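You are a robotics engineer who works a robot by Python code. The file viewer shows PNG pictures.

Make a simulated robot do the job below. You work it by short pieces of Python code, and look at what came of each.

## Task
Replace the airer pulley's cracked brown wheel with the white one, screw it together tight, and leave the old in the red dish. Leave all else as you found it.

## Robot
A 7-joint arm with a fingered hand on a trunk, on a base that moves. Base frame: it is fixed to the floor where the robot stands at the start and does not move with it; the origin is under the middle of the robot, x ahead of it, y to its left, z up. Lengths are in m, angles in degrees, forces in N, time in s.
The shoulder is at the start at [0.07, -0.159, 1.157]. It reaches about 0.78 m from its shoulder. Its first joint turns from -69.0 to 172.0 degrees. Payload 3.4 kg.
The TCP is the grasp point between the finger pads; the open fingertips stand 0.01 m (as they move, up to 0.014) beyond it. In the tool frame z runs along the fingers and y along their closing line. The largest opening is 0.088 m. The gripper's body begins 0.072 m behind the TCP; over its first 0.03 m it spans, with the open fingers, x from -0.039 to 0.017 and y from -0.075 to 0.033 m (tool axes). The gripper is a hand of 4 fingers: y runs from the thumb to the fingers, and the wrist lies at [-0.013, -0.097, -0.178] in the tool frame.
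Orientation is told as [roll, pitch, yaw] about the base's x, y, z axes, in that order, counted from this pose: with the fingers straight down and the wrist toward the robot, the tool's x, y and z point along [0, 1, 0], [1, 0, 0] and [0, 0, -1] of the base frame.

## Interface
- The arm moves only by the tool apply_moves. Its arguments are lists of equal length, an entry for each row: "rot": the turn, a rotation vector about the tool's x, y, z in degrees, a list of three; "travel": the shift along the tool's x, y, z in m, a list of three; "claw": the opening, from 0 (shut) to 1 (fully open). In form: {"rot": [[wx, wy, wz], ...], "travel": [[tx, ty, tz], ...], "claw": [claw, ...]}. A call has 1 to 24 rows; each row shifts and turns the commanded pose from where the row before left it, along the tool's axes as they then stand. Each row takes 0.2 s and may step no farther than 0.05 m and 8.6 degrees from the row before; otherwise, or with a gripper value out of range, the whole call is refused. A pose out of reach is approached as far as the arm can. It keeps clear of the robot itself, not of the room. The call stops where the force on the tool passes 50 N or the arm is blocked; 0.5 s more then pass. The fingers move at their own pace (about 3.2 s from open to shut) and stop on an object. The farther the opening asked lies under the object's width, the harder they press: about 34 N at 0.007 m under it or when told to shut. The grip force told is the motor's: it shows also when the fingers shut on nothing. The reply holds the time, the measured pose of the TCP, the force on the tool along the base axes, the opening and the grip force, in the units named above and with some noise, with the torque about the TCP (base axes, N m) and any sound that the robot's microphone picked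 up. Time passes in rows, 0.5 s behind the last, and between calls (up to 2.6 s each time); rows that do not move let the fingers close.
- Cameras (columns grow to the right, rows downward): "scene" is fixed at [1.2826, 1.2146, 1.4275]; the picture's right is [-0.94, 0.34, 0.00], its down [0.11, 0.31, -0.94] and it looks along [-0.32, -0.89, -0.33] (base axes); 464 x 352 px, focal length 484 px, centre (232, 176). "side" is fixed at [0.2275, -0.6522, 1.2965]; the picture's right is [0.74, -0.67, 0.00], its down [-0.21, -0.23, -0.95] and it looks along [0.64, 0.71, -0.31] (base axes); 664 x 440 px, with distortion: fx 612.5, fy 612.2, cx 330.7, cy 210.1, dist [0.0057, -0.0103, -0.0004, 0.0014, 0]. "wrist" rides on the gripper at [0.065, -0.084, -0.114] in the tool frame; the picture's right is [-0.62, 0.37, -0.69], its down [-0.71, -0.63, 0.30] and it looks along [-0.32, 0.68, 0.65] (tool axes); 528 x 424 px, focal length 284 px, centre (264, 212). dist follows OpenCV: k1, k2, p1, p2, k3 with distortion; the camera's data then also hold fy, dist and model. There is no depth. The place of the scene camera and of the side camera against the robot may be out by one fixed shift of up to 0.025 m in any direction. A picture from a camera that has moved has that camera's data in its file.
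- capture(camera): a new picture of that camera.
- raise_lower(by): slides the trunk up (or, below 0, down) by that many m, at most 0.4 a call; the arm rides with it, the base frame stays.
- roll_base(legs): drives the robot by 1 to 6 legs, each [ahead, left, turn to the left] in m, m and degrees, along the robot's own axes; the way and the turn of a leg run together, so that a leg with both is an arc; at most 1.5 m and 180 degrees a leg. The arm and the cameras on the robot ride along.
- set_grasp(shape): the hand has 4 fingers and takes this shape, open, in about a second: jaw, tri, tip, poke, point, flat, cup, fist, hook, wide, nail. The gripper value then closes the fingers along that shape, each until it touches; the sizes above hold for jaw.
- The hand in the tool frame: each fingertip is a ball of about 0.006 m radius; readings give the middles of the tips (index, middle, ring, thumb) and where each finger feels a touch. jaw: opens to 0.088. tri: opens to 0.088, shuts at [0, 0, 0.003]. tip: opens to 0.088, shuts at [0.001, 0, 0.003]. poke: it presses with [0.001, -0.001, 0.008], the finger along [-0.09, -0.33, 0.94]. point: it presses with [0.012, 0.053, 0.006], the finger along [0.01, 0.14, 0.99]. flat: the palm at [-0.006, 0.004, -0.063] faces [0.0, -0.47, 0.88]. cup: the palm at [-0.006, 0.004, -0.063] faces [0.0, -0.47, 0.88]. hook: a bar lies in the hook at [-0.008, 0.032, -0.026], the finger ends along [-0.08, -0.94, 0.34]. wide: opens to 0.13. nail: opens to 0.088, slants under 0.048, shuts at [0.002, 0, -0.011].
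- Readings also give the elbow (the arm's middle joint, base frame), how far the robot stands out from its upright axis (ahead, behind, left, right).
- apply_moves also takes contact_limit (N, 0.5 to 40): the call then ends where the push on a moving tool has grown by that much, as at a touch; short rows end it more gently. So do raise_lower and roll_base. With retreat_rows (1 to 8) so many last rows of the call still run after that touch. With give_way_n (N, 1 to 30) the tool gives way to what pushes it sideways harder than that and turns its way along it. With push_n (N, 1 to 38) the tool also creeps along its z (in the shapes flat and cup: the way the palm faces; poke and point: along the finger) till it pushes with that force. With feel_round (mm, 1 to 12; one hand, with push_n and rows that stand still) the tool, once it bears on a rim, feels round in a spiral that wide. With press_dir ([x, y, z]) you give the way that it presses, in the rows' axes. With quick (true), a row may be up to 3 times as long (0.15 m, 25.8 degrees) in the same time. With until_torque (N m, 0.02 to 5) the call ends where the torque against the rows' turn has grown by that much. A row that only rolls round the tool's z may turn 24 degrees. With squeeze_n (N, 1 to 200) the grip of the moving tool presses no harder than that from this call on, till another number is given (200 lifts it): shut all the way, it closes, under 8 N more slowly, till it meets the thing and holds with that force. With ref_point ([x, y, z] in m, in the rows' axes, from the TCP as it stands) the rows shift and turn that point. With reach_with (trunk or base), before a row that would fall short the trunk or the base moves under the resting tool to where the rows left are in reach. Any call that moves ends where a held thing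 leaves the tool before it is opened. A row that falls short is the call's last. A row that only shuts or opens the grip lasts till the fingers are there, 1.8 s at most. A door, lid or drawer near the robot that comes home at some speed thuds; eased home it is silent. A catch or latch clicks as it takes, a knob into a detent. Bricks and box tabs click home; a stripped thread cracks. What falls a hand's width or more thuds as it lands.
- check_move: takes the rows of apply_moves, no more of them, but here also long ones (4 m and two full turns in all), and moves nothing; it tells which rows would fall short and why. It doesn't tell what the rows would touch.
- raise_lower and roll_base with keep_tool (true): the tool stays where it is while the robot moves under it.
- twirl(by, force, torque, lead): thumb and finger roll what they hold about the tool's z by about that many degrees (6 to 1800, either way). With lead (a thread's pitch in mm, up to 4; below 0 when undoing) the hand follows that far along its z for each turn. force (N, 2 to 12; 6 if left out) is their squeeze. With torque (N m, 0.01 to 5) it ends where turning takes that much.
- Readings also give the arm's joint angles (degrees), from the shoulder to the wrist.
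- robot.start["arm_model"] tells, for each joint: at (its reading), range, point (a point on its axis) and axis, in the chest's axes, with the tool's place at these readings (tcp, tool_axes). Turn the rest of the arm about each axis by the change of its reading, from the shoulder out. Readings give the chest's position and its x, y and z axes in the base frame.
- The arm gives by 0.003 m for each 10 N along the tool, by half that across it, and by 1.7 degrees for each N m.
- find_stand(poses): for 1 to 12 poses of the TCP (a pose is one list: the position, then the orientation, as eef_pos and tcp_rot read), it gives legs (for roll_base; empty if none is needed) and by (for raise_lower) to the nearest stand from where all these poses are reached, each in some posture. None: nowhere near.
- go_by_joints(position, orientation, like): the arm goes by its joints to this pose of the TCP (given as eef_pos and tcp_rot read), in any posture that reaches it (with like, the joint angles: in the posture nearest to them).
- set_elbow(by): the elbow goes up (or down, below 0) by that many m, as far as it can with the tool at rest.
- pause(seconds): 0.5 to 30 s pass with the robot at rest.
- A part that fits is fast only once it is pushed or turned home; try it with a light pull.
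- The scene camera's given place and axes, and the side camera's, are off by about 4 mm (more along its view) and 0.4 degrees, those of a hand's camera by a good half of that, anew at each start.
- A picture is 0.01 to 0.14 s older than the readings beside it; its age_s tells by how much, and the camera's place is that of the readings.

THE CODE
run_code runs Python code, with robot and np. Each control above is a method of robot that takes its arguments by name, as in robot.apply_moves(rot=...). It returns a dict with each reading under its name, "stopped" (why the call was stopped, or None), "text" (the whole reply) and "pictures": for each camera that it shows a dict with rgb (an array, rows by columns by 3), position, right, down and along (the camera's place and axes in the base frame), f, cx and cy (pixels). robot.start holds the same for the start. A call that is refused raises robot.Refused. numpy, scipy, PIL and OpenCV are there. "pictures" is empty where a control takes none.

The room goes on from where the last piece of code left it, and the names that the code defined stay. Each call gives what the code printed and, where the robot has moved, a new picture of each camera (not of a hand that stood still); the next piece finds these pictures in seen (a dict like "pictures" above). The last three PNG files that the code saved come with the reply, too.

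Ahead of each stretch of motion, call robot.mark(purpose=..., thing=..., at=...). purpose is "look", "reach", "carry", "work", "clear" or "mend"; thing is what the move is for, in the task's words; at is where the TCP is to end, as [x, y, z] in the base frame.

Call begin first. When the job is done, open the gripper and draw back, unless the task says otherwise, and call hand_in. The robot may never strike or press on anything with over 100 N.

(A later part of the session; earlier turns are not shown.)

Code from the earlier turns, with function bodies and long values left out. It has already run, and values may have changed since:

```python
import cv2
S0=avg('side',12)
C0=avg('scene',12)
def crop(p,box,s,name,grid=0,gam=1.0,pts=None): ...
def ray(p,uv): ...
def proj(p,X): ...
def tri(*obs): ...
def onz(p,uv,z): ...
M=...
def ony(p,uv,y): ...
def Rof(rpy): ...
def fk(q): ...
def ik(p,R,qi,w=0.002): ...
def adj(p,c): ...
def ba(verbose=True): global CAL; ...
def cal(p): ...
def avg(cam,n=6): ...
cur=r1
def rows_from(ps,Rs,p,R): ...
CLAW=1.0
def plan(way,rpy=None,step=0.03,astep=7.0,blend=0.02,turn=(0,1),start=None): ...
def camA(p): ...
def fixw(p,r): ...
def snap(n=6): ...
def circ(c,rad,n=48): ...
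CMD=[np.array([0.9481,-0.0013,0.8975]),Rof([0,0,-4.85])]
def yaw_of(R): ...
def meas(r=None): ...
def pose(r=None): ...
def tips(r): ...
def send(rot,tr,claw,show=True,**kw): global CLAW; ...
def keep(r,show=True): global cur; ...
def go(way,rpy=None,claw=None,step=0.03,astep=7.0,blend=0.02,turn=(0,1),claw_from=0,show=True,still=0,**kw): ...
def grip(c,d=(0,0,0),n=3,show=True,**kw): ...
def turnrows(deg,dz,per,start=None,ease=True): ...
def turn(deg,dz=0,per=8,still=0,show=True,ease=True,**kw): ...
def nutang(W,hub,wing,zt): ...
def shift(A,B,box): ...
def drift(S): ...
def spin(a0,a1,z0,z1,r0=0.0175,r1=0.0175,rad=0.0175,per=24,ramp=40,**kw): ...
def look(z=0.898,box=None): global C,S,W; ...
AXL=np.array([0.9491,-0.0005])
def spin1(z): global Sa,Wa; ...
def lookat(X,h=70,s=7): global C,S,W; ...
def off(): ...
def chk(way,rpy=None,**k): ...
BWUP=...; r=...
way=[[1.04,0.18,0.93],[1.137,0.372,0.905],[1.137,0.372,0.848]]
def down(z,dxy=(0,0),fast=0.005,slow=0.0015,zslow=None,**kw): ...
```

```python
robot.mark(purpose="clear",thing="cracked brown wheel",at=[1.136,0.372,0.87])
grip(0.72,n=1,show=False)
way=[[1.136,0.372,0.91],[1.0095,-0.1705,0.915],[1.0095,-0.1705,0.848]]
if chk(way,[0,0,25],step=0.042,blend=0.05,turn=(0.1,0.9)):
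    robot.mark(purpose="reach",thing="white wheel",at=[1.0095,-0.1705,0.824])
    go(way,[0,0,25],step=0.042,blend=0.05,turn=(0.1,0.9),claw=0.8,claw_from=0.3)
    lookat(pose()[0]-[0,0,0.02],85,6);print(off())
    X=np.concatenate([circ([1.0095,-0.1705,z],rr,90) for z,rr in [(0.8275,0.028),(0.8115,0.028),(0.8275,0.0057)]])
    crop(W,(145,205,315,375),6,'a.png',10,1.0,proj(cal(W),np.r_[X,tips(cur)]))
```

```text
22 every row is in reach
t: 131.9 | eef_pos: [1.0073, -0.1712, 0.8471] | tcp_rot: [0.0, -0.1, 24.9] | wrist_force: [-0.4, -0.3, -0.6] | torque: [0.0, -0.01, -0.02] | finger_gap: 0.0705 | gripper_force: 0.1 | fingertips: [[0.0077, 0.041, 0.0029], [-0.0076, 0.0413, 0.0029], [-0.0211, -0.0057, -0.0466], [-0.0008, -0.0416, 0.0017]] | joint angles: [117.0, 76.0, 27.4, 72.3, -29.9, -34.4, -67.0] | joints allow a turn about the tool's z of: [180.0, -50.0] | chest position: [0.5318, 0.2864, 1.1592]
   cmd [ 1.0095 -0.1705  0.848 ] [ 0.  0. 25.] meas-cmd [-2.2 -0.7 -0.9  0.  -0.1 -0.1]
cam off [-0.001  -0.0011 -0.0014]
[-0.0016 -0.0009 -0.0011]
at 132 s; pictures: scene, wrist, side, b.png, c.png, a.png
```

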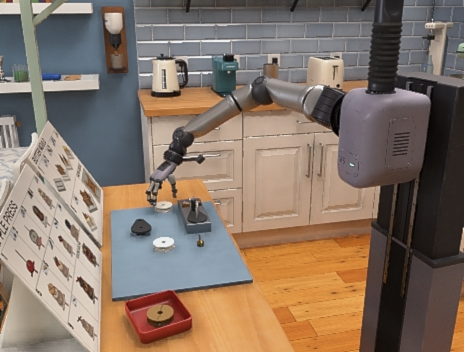

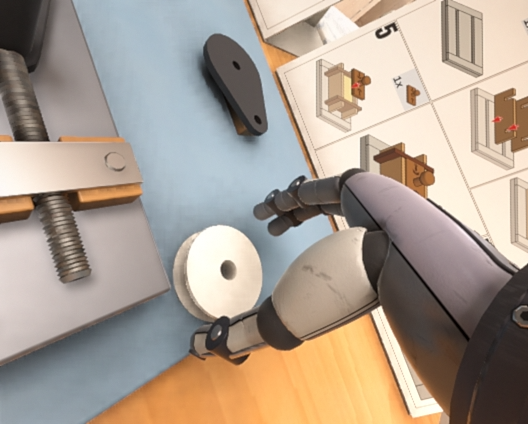

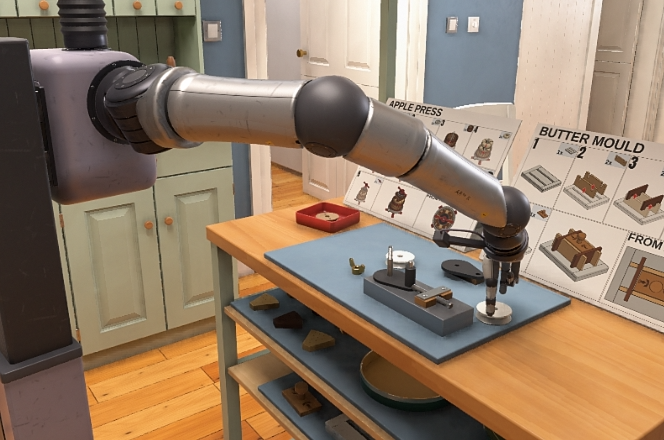

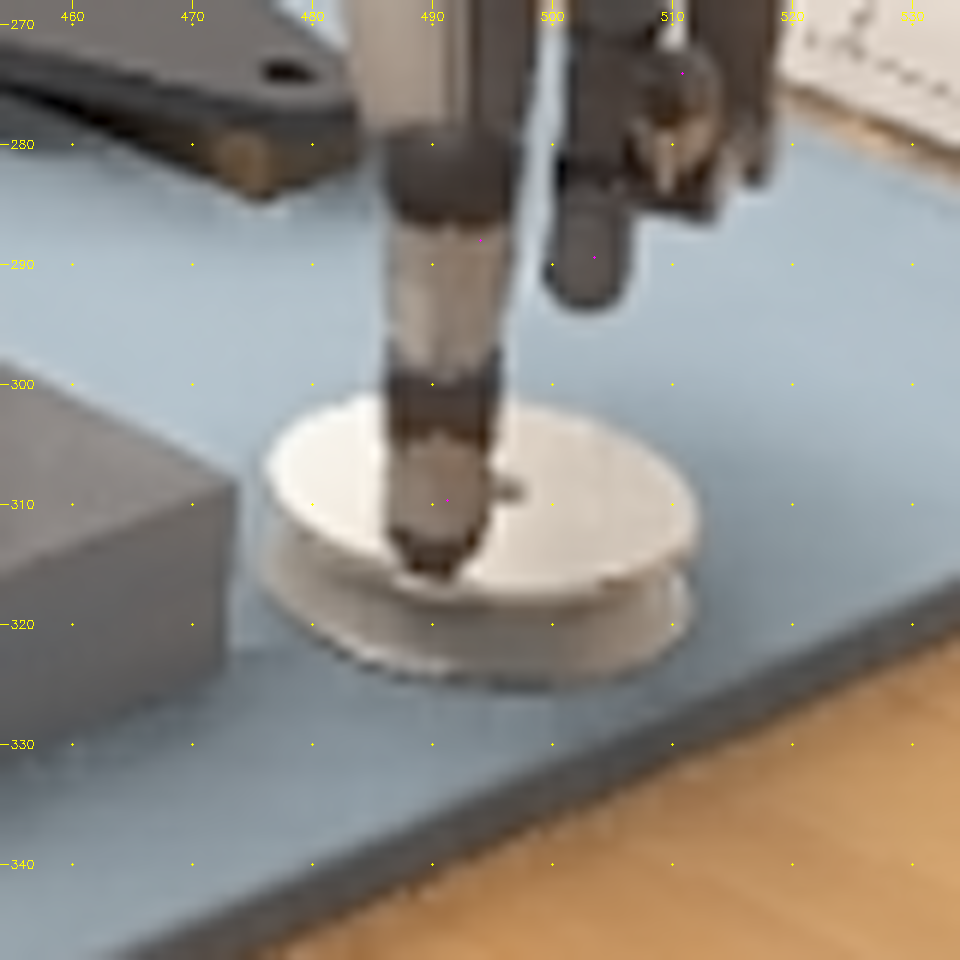

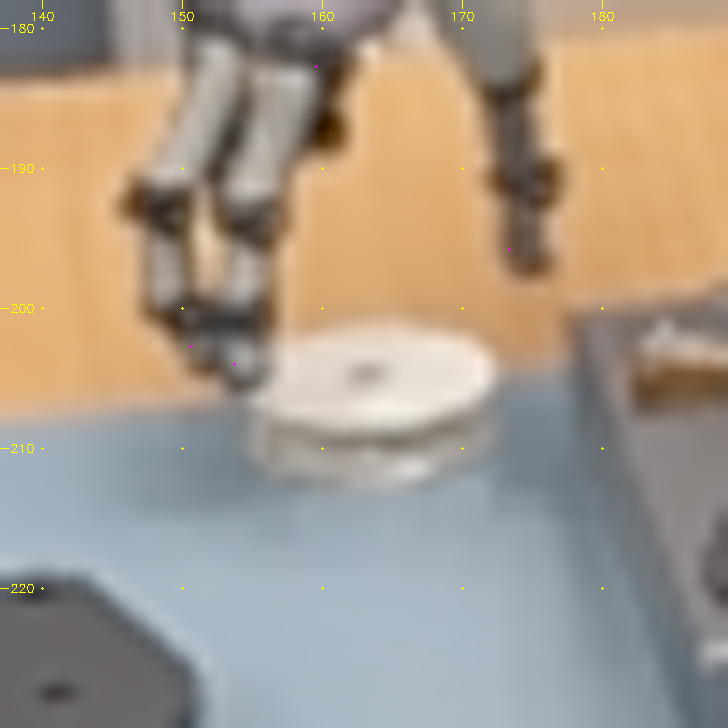

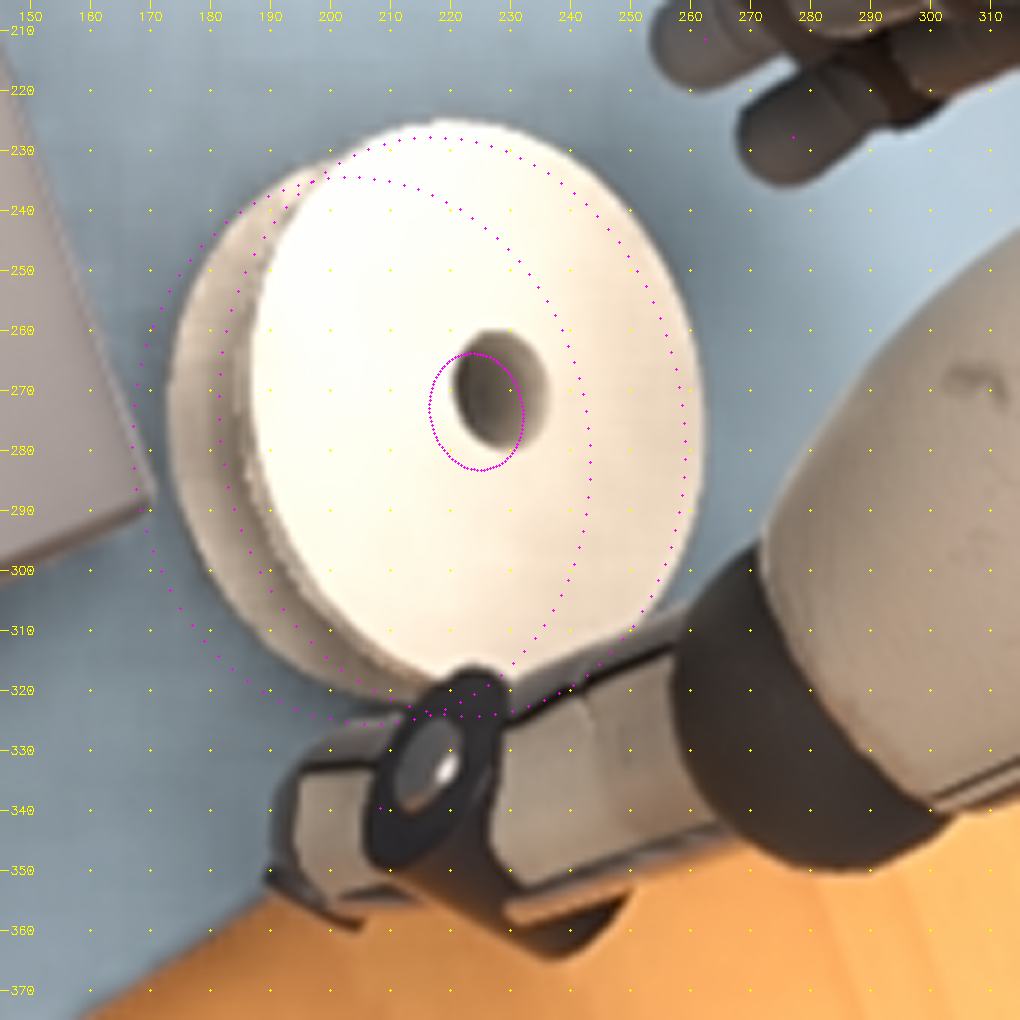

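```python
def nudge(d):
    d=np.array(d,float);CMD[0]=CMD[0]+d;cur['cmd']=(CMD[0].copy(),CMD[1].copy());fixw(W,cur)
nudge([-0.0010,-0.0006,-0.0009])
c=onz(cal(W),(228.3,270.0),0.828);print(c)
R=pose()[1];t=c[:2]+0.0008*R[:2,1]
r=go([[t[0],t[1],0.836],[t[0],t[1],0.8243]],claw=0.74,step=0.006,blend=0.005)
r=grip(0,n=4,squeeze_n=9)
lookat(pose()[0],85,6);print(off());WWG=(cur,S,C,W)
crop(W,(165,190,335,340),7,'a.png',10,1.0)
```

```text
[ 1.011  -0.1703  0.828 ]
t: 133.6 | eef_pos: [1.011, -0.1698, 0.8243] | tcp_rot: [0.0, -0.1, 24.9] | wrist_force: [-0.7, 0.3, -0.2] | torque: [0.01, 0.01, 0.0] | finger_gap: 0.0662 | gripper_force: 0.1 | fingertips: [[0.0077, 0.038, 0.0027], [-0.0069, 0.0377, 0.0028], [-0.0211, -0.0057, -0.0466], [0.0002, -0.0387, 0.0029]] | joint angles: [107.7, 73.3, 32.0, 69.0, -22.4, -32.5, -73.1] | joints allow a turn about the tool's z of: [180.0, -40.0] | chest position: [0.5319, 0.2864, 1.1592]
   cmd [ 1.0117 -0.1699  0.8243] [ 0.  0. 25.] meas-cmd [-0.7  0.1  0.   0.  -0.1 -0.1]
t: 135.5 | eef_pos: [1.0108, -0.1697, 0.8239] | tcp_rot: [0.0, -0.1, 24.9] | wrist_force: [-0.1, -0.7, 0.7] | mean force: [-0.07, -0.12, -0.06] | torque: [0.01, 0.01, 0.01] | finger_gap: 0.0489 | gripper_force: 8.8 | fingertips: [[0.0077, 0.0277, 0.0021], [-0.0072, 0.028, 0.0031], [-0.0207, -0.006, -0.0512], [-0.0002, -0.034, 0.0029]] | touch: [[0.007, 0.0242, 0.0028], [-0.0063, 0.024, 0.0029], -, [0.0015, -0.0302, 0.0027]] | joint angles: [107.7, 73.4, 32.0, 69.1, -22.4, -32.5, -73.1] | joints allow a turn about the tool's z of: [180.0, -40.0] | chest position: [0.532, 0.2863, 1.1592]
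   cmd [ 1.0117 -0.1699  0.8243] [ 0.  0. 25.] meas-cmd [-0.9  0.2 -0.4  0.  -0.1 -0.1]
cam off [ 0.0009  0.0001 -0.0007]
[-0.      0.0002 -0.0005]
at 136 s; pictures: scene, wrist, side, b.png, c.png, a.png
```

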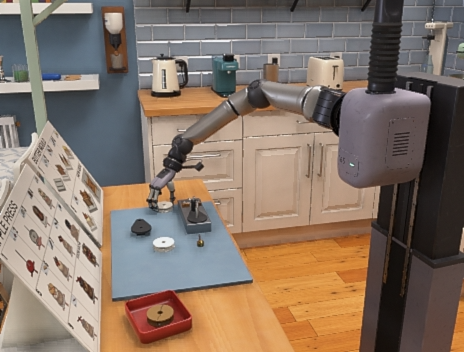

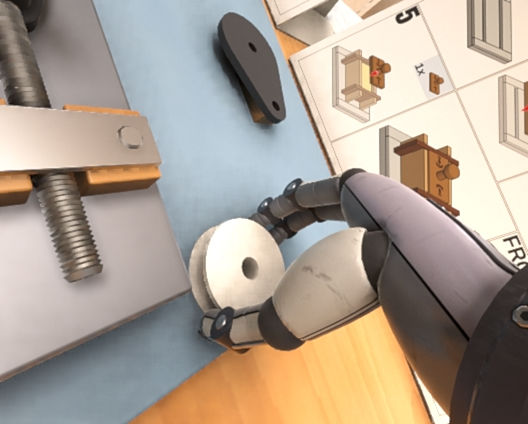

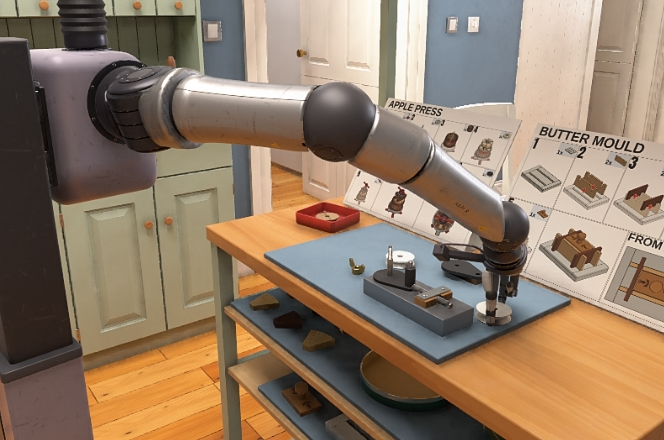

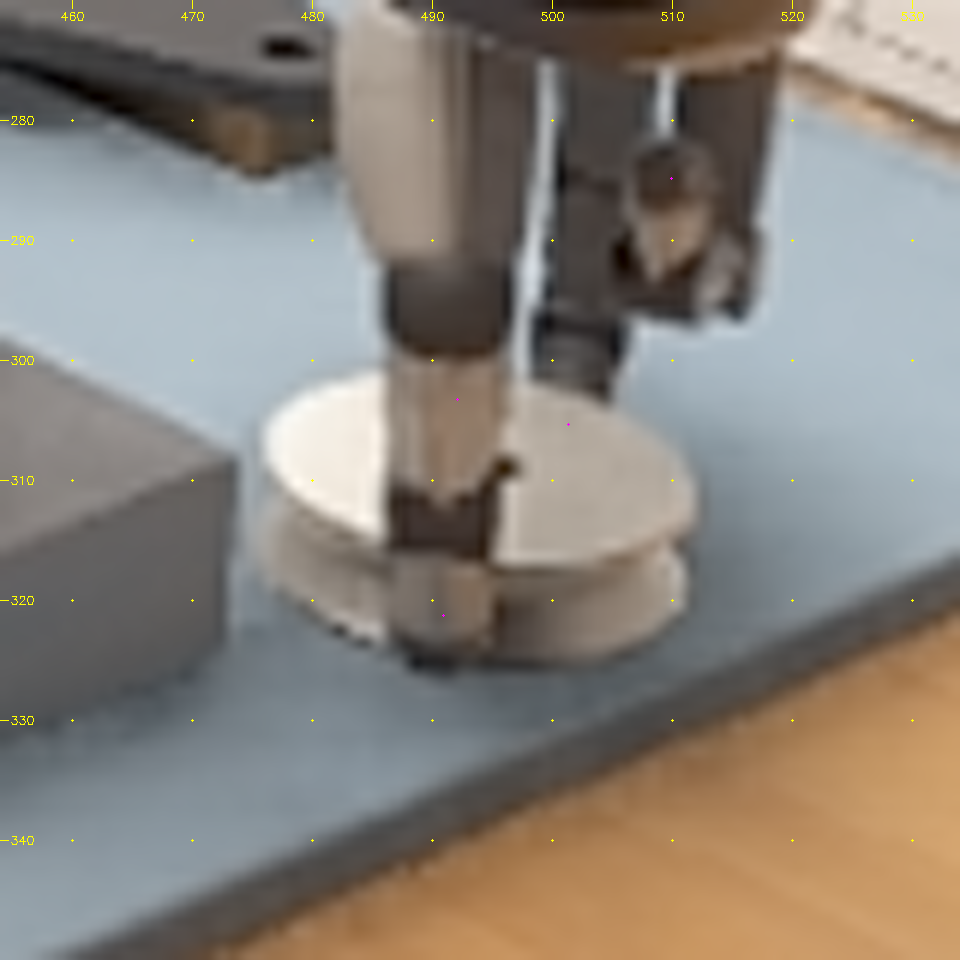

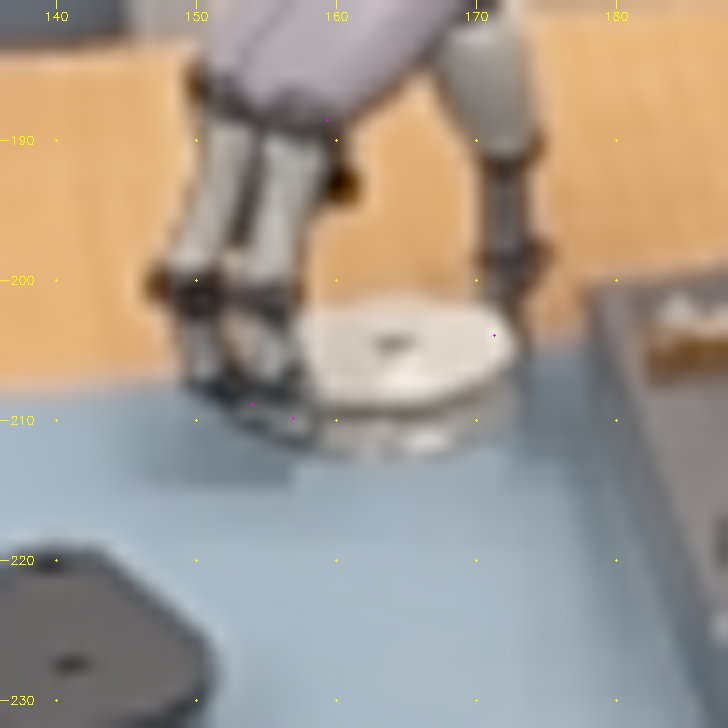

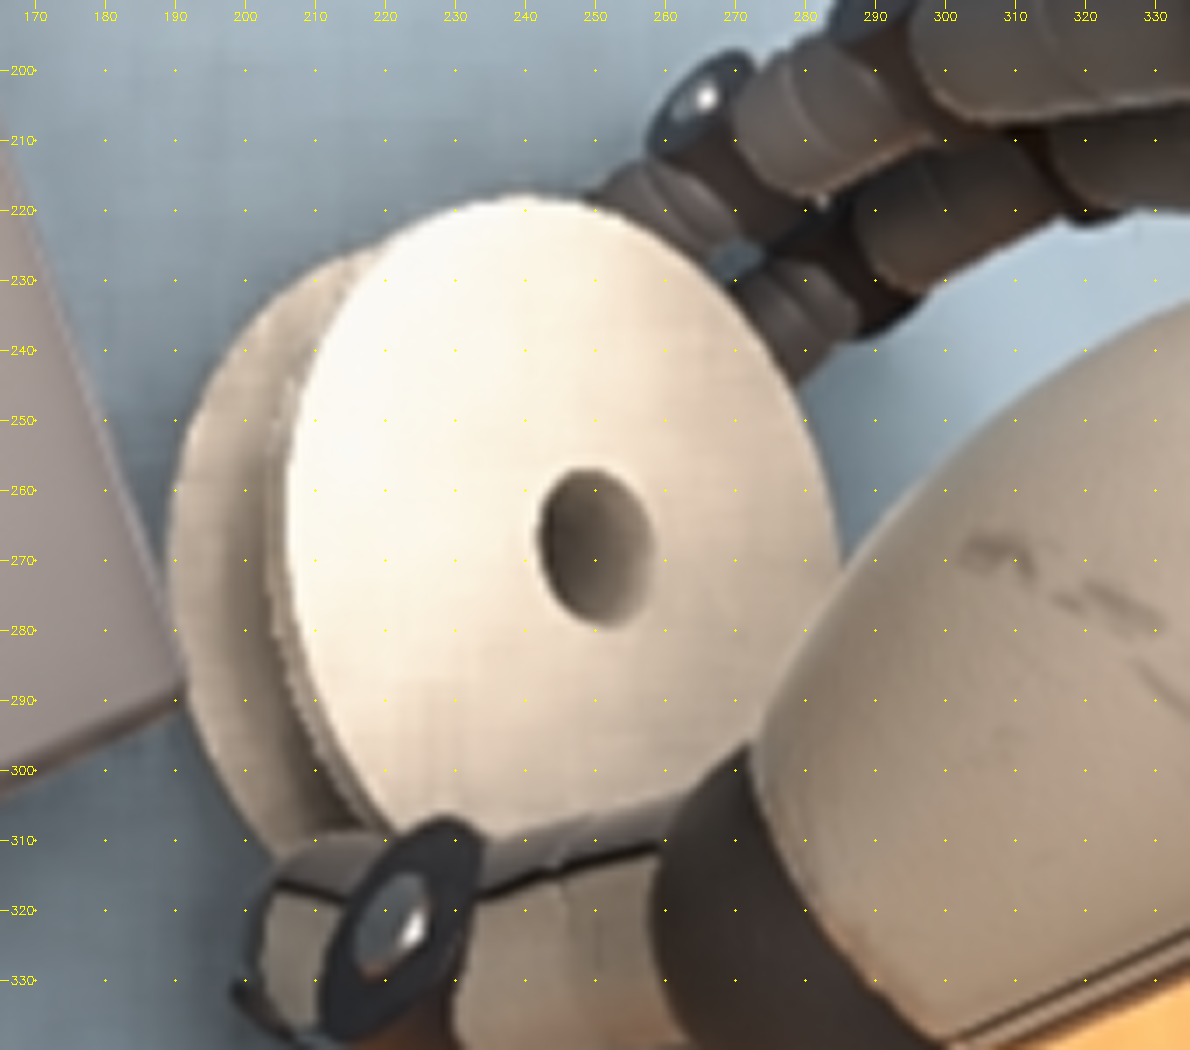

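```python
p=pose()[0]
way=[[p[0],p[1],0.93],[0.9498,-0.0005,0.935],[0.9498,-0.0005,0.925]]
if chk(way,[0,0,12],step=0.024,blend=0.05,turn=(0.15,0.9)):
    robot.mark(purpose="carry",thing="white wheel",at=[0.9498,-0.0005,0.86])
    go(way,[0,0,12],step=0.024,blend=0.05,turn=(0.15,0.9))
    lookat([0.9493,-0.0005,0.90],85,6);print(off())
    crop(W,(135,195,315,355),7,'a.png',10,0.8)
    print('axle foot',shift(BWUP[3],W,(160,268,188,300)),'corner',shift(BWUP[3],W,(85,270,130,310)),'corner2',shift(BWUP[3],W,(160,222,192,256)))
```

```text
16 every row is in reach
t: 140.1 | eef_pos: [0.9526, -0.0019, 0.9261] | tcp_rot: [0.1, -0.1, 12.0] | wrist_force: [-0.5, -1.0, 0.0] | torque: [0.01, -0.02, -0.04] | finger_gap: 0.0479 | gripper_force: 9.8 | fingertips: [[0.0081, 0.0281, 0.0036], [-0.0072, 0.028, 0.0031], [-0.0212, -0.0024, -0.0546], [-0.0001, -0.0342, 0.0019]] | touch: [[0.0078, 0.0254, 0.0043], [-0.0063, 0.0255, 0.0026], -, [0.0001, -0.0298, 0.0022]] | joint angles: [144.6, 104.8, 30.5, 126.5, -114.6, -57.1, 19.3] | joints allow a turn about the tool's z of: [250.0, -190.0] | chest position: [0.5316, 0.2866, 1.1589]
   cmd [ 0.9498 -0.0005  0.925 ] [ 0.  0. 12.] meas-cmd [ 2.8 -1.4  1.1  0.1 -0.1  0. ]
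cam off [ 0.0031 -0.0005 -0.0003]
[ 0.0029 -0.001   0.0004]
axle foot (array([-3.07,  3.91], dtype=float32), 0.952) corner (array([-3.34,  2.84], dtype=float32), 0.963) corner2 (array([-2.49,  2.55], dtype=float32), 0.935)
at 140 s; pictures: scene, wrist, side, b.png, c.png, a.png
```

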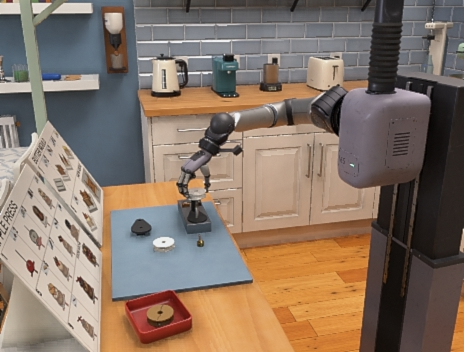

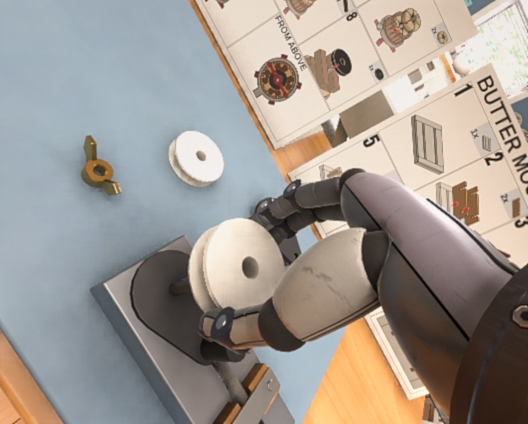

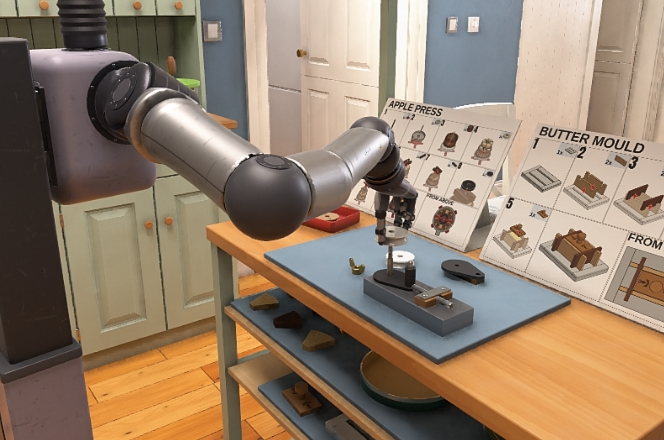

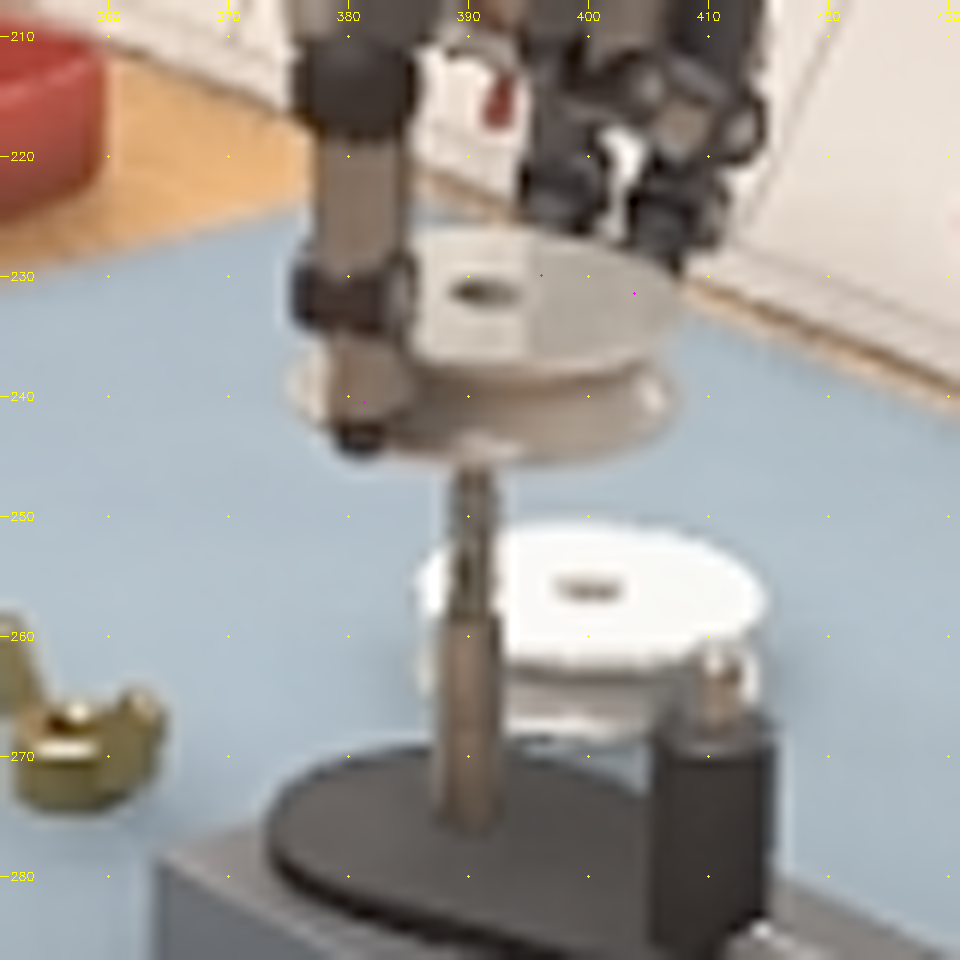

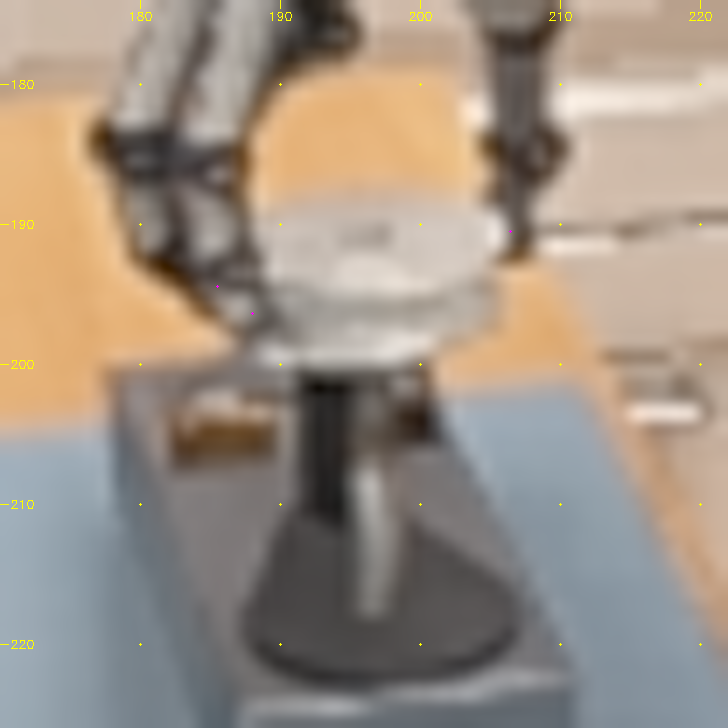

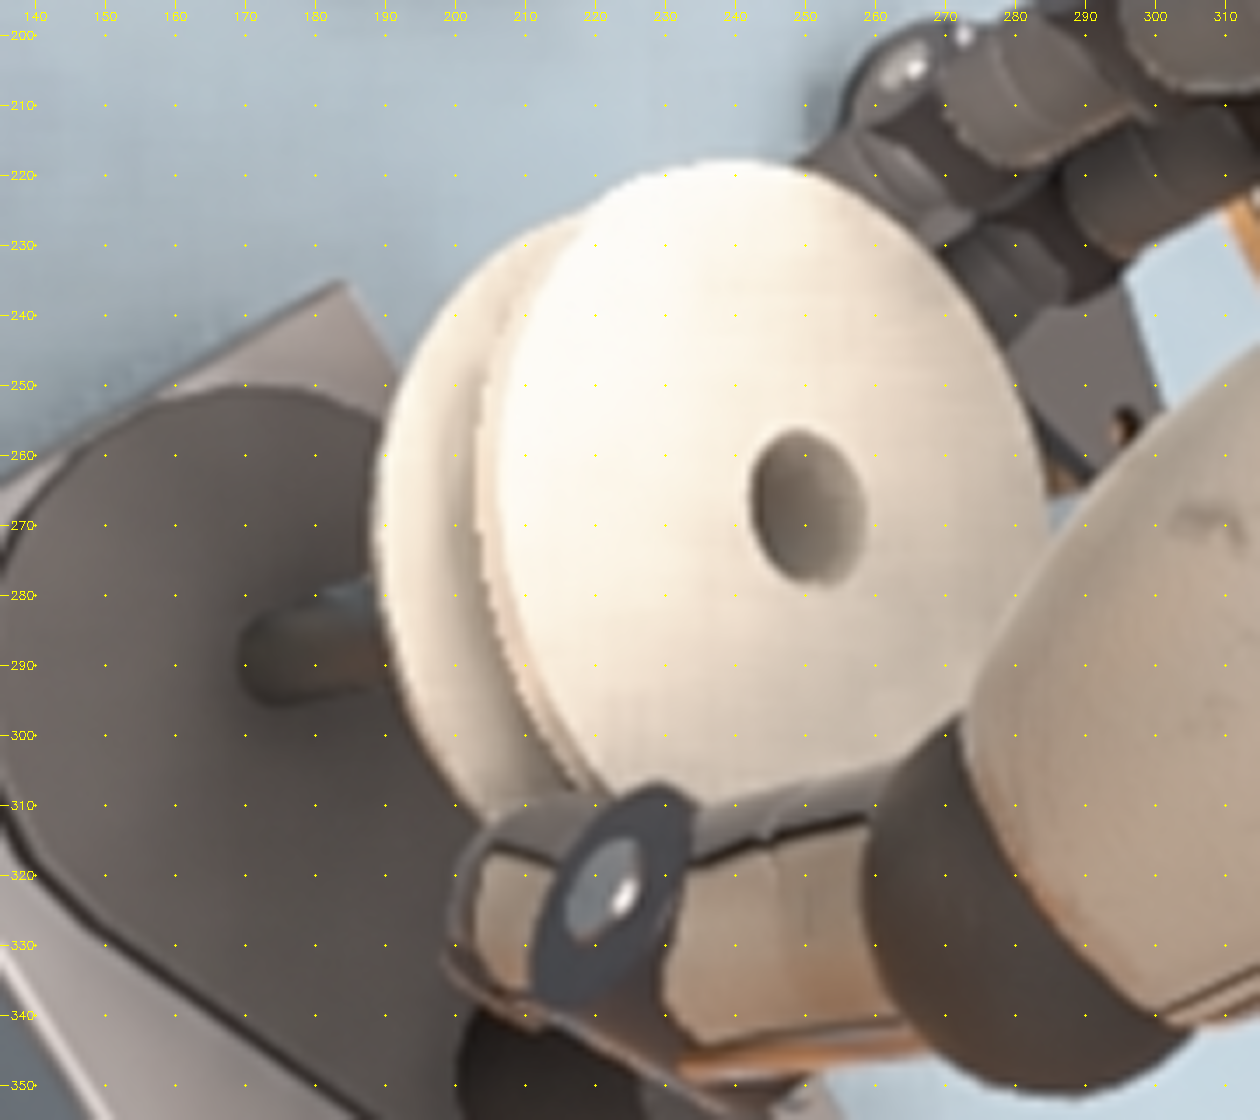

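```python
print(cur['elbow'])
Wb=BWUP[3]
print('foot',onz(cal(Wb),(176.8,285.7),0.848),onz(cal(W),(174.7,288.9),0.848))
print('corner',onz(cal(Wb),(186,233),0.843),onz(cal(W),(184,235.2),0.843))
print('hole',onz(cal(Wb),(250.8,268.8),0.929),onz(cal(W),(250.3,267.5),0.929))
crop(BWUP[2],(180,180,215,225),16,'a.png',5);crop(C,(180,180,215,225),16,'b.png',5)
```

```text
[0.5894, -0.1425, 1.096]
foot [0.9496 0.0002 0.848 ] [ 0.9472 -0.0005  0.848 ]
corner [0.9846 0.026  0.843 ] [0.9822 0.0256 0.843 ]
hole [ 0.9476 -0.001   0.929 ] [ 0.9481 -0.0003  0.929 ]
at 140 s; pictures: a.png, b.png
```

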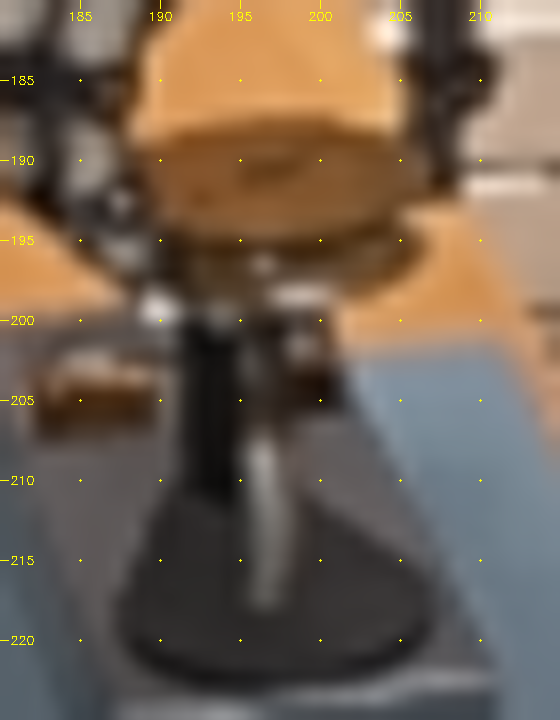

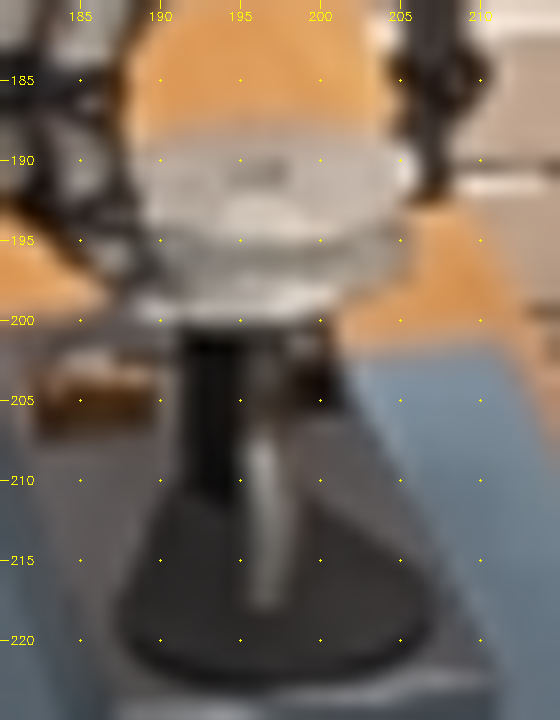

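```python
nudge([0.0023,0.0003,0.0003])
down(0.8965,(-0.0026,-0.0010),fast=0.004,slow=0.0025,zslow=0.916,contact_limit=3)
lookat([0.9493,-0.0005,0.895],85,6);print(off(),cur['elbow'])
crop(W,(215,235,285,300),14,'a.png',10,0.8)
```

```text
t: 141.8 | eef_pos: [0.9474, -0.0018, 0.9116] | tcp_rot: [0.1, -0.2, 12.0] | wrist_force: [0.7, -0.3, -1.1] | torque: [-0.02, -0.03, 0.01] | finger_gap: 0.048 | gripper_force: 8.5 | fingertips: [[0.008, 0.0292, 0.004], [-0.0075, 0.0293, 0.0039], [-0.0212, -0.0024, -0.0546], [0.0012, -0.0329, 0.0019]] | touch: [[0.0064, 0.0249, 0.0037], [-0.0061, 0.0242, 0.004], -, [0.0012, -0.0286, 0.0023]] | joint angles: [143.3, 105.6, 29.4, 126.5, -116.5, -55.3, 19.3] | joints allow a turn about the tool's z of: [140.0, -190.0] | chest position: [0.5318, 0.2867, 1.1589] | stopped in row 6: the force on the tool changed by as much as was asked; the commanded pose now lies on the row's line, as far along as the tool got
   cmd [ 0.9495 -0.0012  0.9116] [ 0.  0. 12.] meas-cmd [-2.1 -0.6 -0.   0.1 -0.2  0. ]
cam off [-0.0014  0.0008 -0.0012]
[-0.0018  0.0001 -0.0006] [0.5839, -0.1445, 1.0945]
at 142 s; pictures: scene, wrist, side, b.png, c.png, a.png
```

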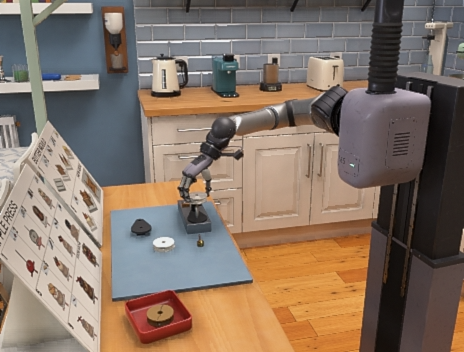

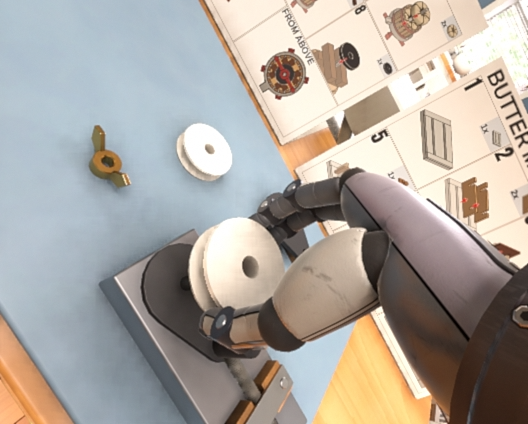

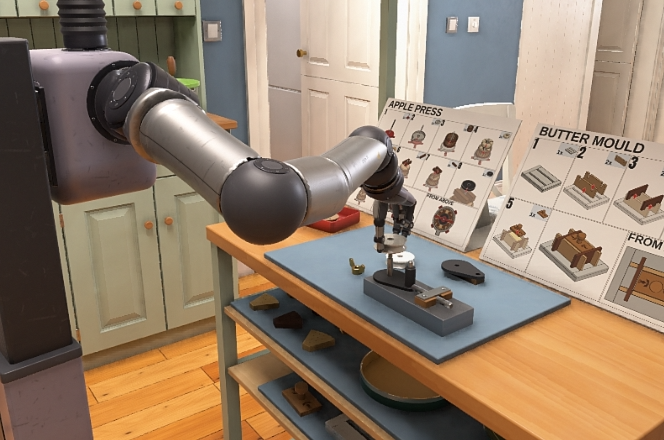

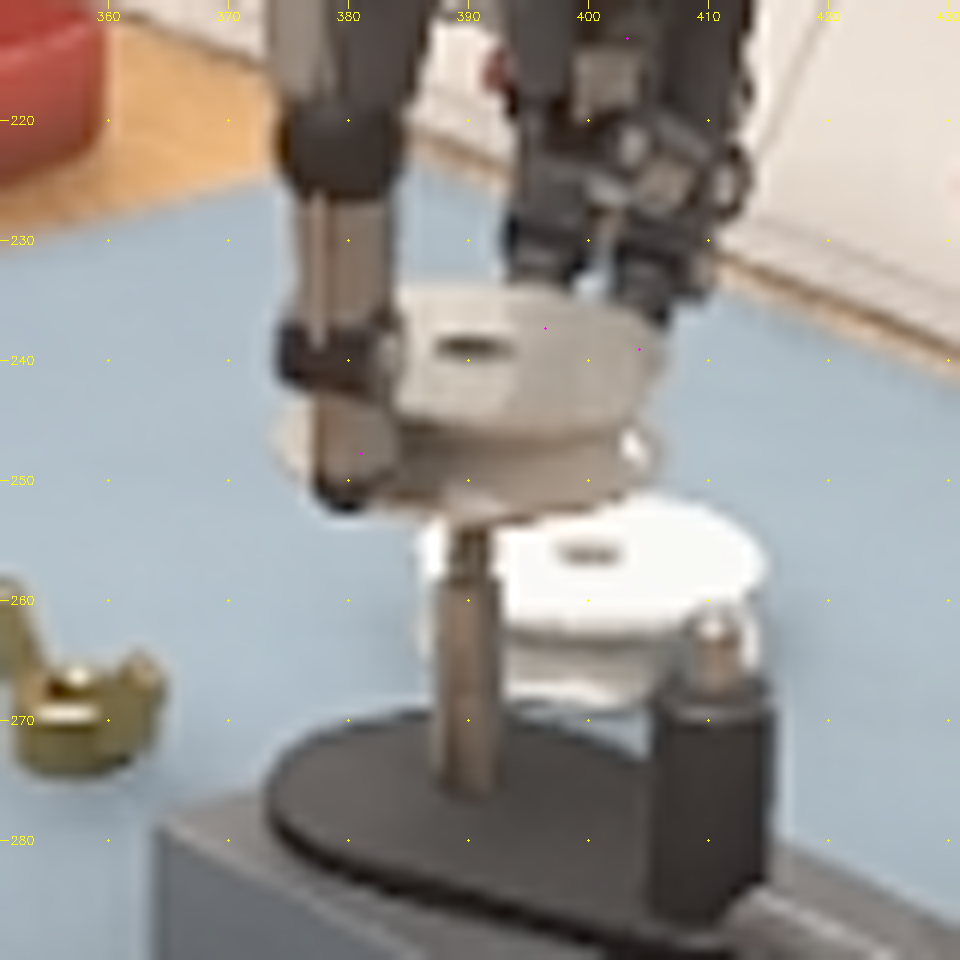

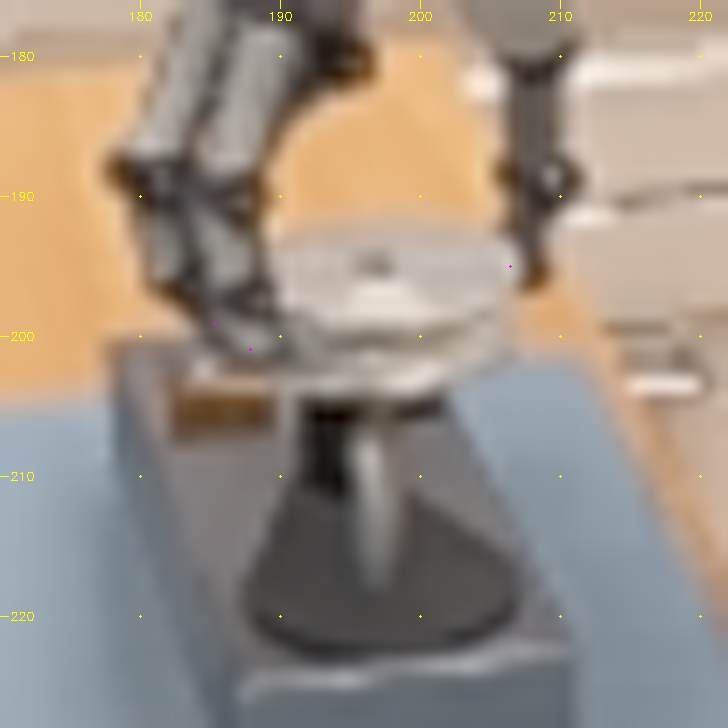

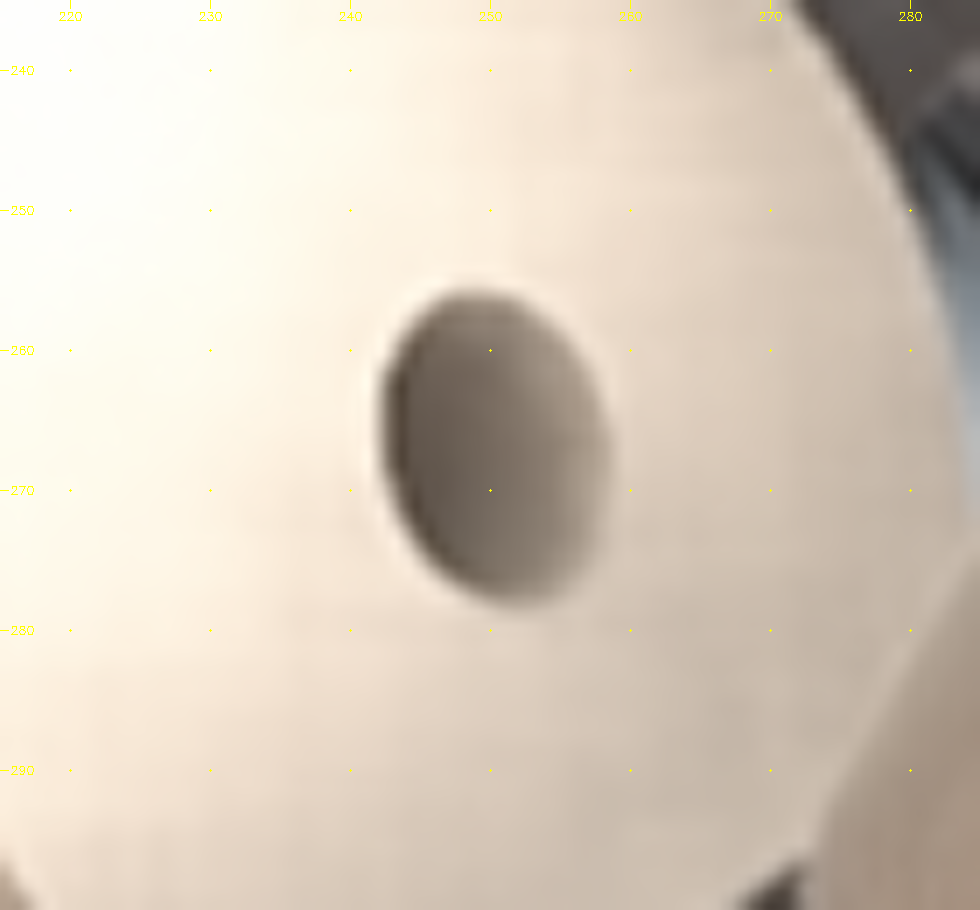

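```python
from scipy.ndimage import map_coordinates, gaussian_filter
def edgefit(p,a,b,w=5,n=25):
    # straight edge near the pixel segment a-b; returns line (point, direction)
    im=gaussian_filter(np.asarray(p['rgb'],float),(0.6,0.6,0));a=np.array(a,float);b=np.array(b,float)
    d=(b-a)/np.linalg.norm(b-a);nn=np.array([-d[1],d[0]]);s=np.arange(-w,w+.01,0.1);P=[]
    for t in np.linspace(0,1,n):
        q=a+(b-a)*t+np.outer(s,nn)-0.5
        v=np.stack([map_coordinates(im[...,c],[q[:,1],q[:,0]],order=3,mode='nearest') for c in range(3)],1)
        g=np.linalg.norm(np.gradient(v,axis=0),axis=1);P.append(q[np.argmax(g)]+0.5)
    l=cv2.fitLine(np.array(P,np.float32),cv2.DIST_HUBER,0,0.01,0.01).ravel();return l[2:],l[:2]
def isect(l1,l2):
    t=np.linalg.solve(np.array([l1[1],-l2[1]]).T,l2[0]-l1[0]);return l1[0]+t[0]*l1[1]
ux=np.array([np.cos(np.radians(-6.4)),np.sin(np.radians(-6.4)),0]);uy=np.array([-ux[1],ux[0],0])
KA=np.array([0.9846,0.026,0.843]);KB=KA-0.07*ux
Wb=BWUP[3]
X=np.r_[[KA,KB],circ(np.r_[AXL,0.848],0.029,90),circ(np.r_[AXL,0.848],0.005,20)]
crop(Wb,(100,215,230,345),8,'a.png',10,0.7,proj(cal(Wb),X))
crop(W,(100,215,230,345),8,'b.png',10,0.7,proj(cal(W),X))
X2=np.concatenate([circ(np.r_[AXL,z],rr,60) for z,rr in [(0.8995,0.028),(0.9155,0.028),(0.9155,0.0057),(0.88,0.005),(0.848,0.029)]])
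crop(S,(365,225,420,290),16,'c.png',10,0.9,proj(cal(S),X2))
```

```text
at 142 s; pictures: a.png, b.png, c.png
```

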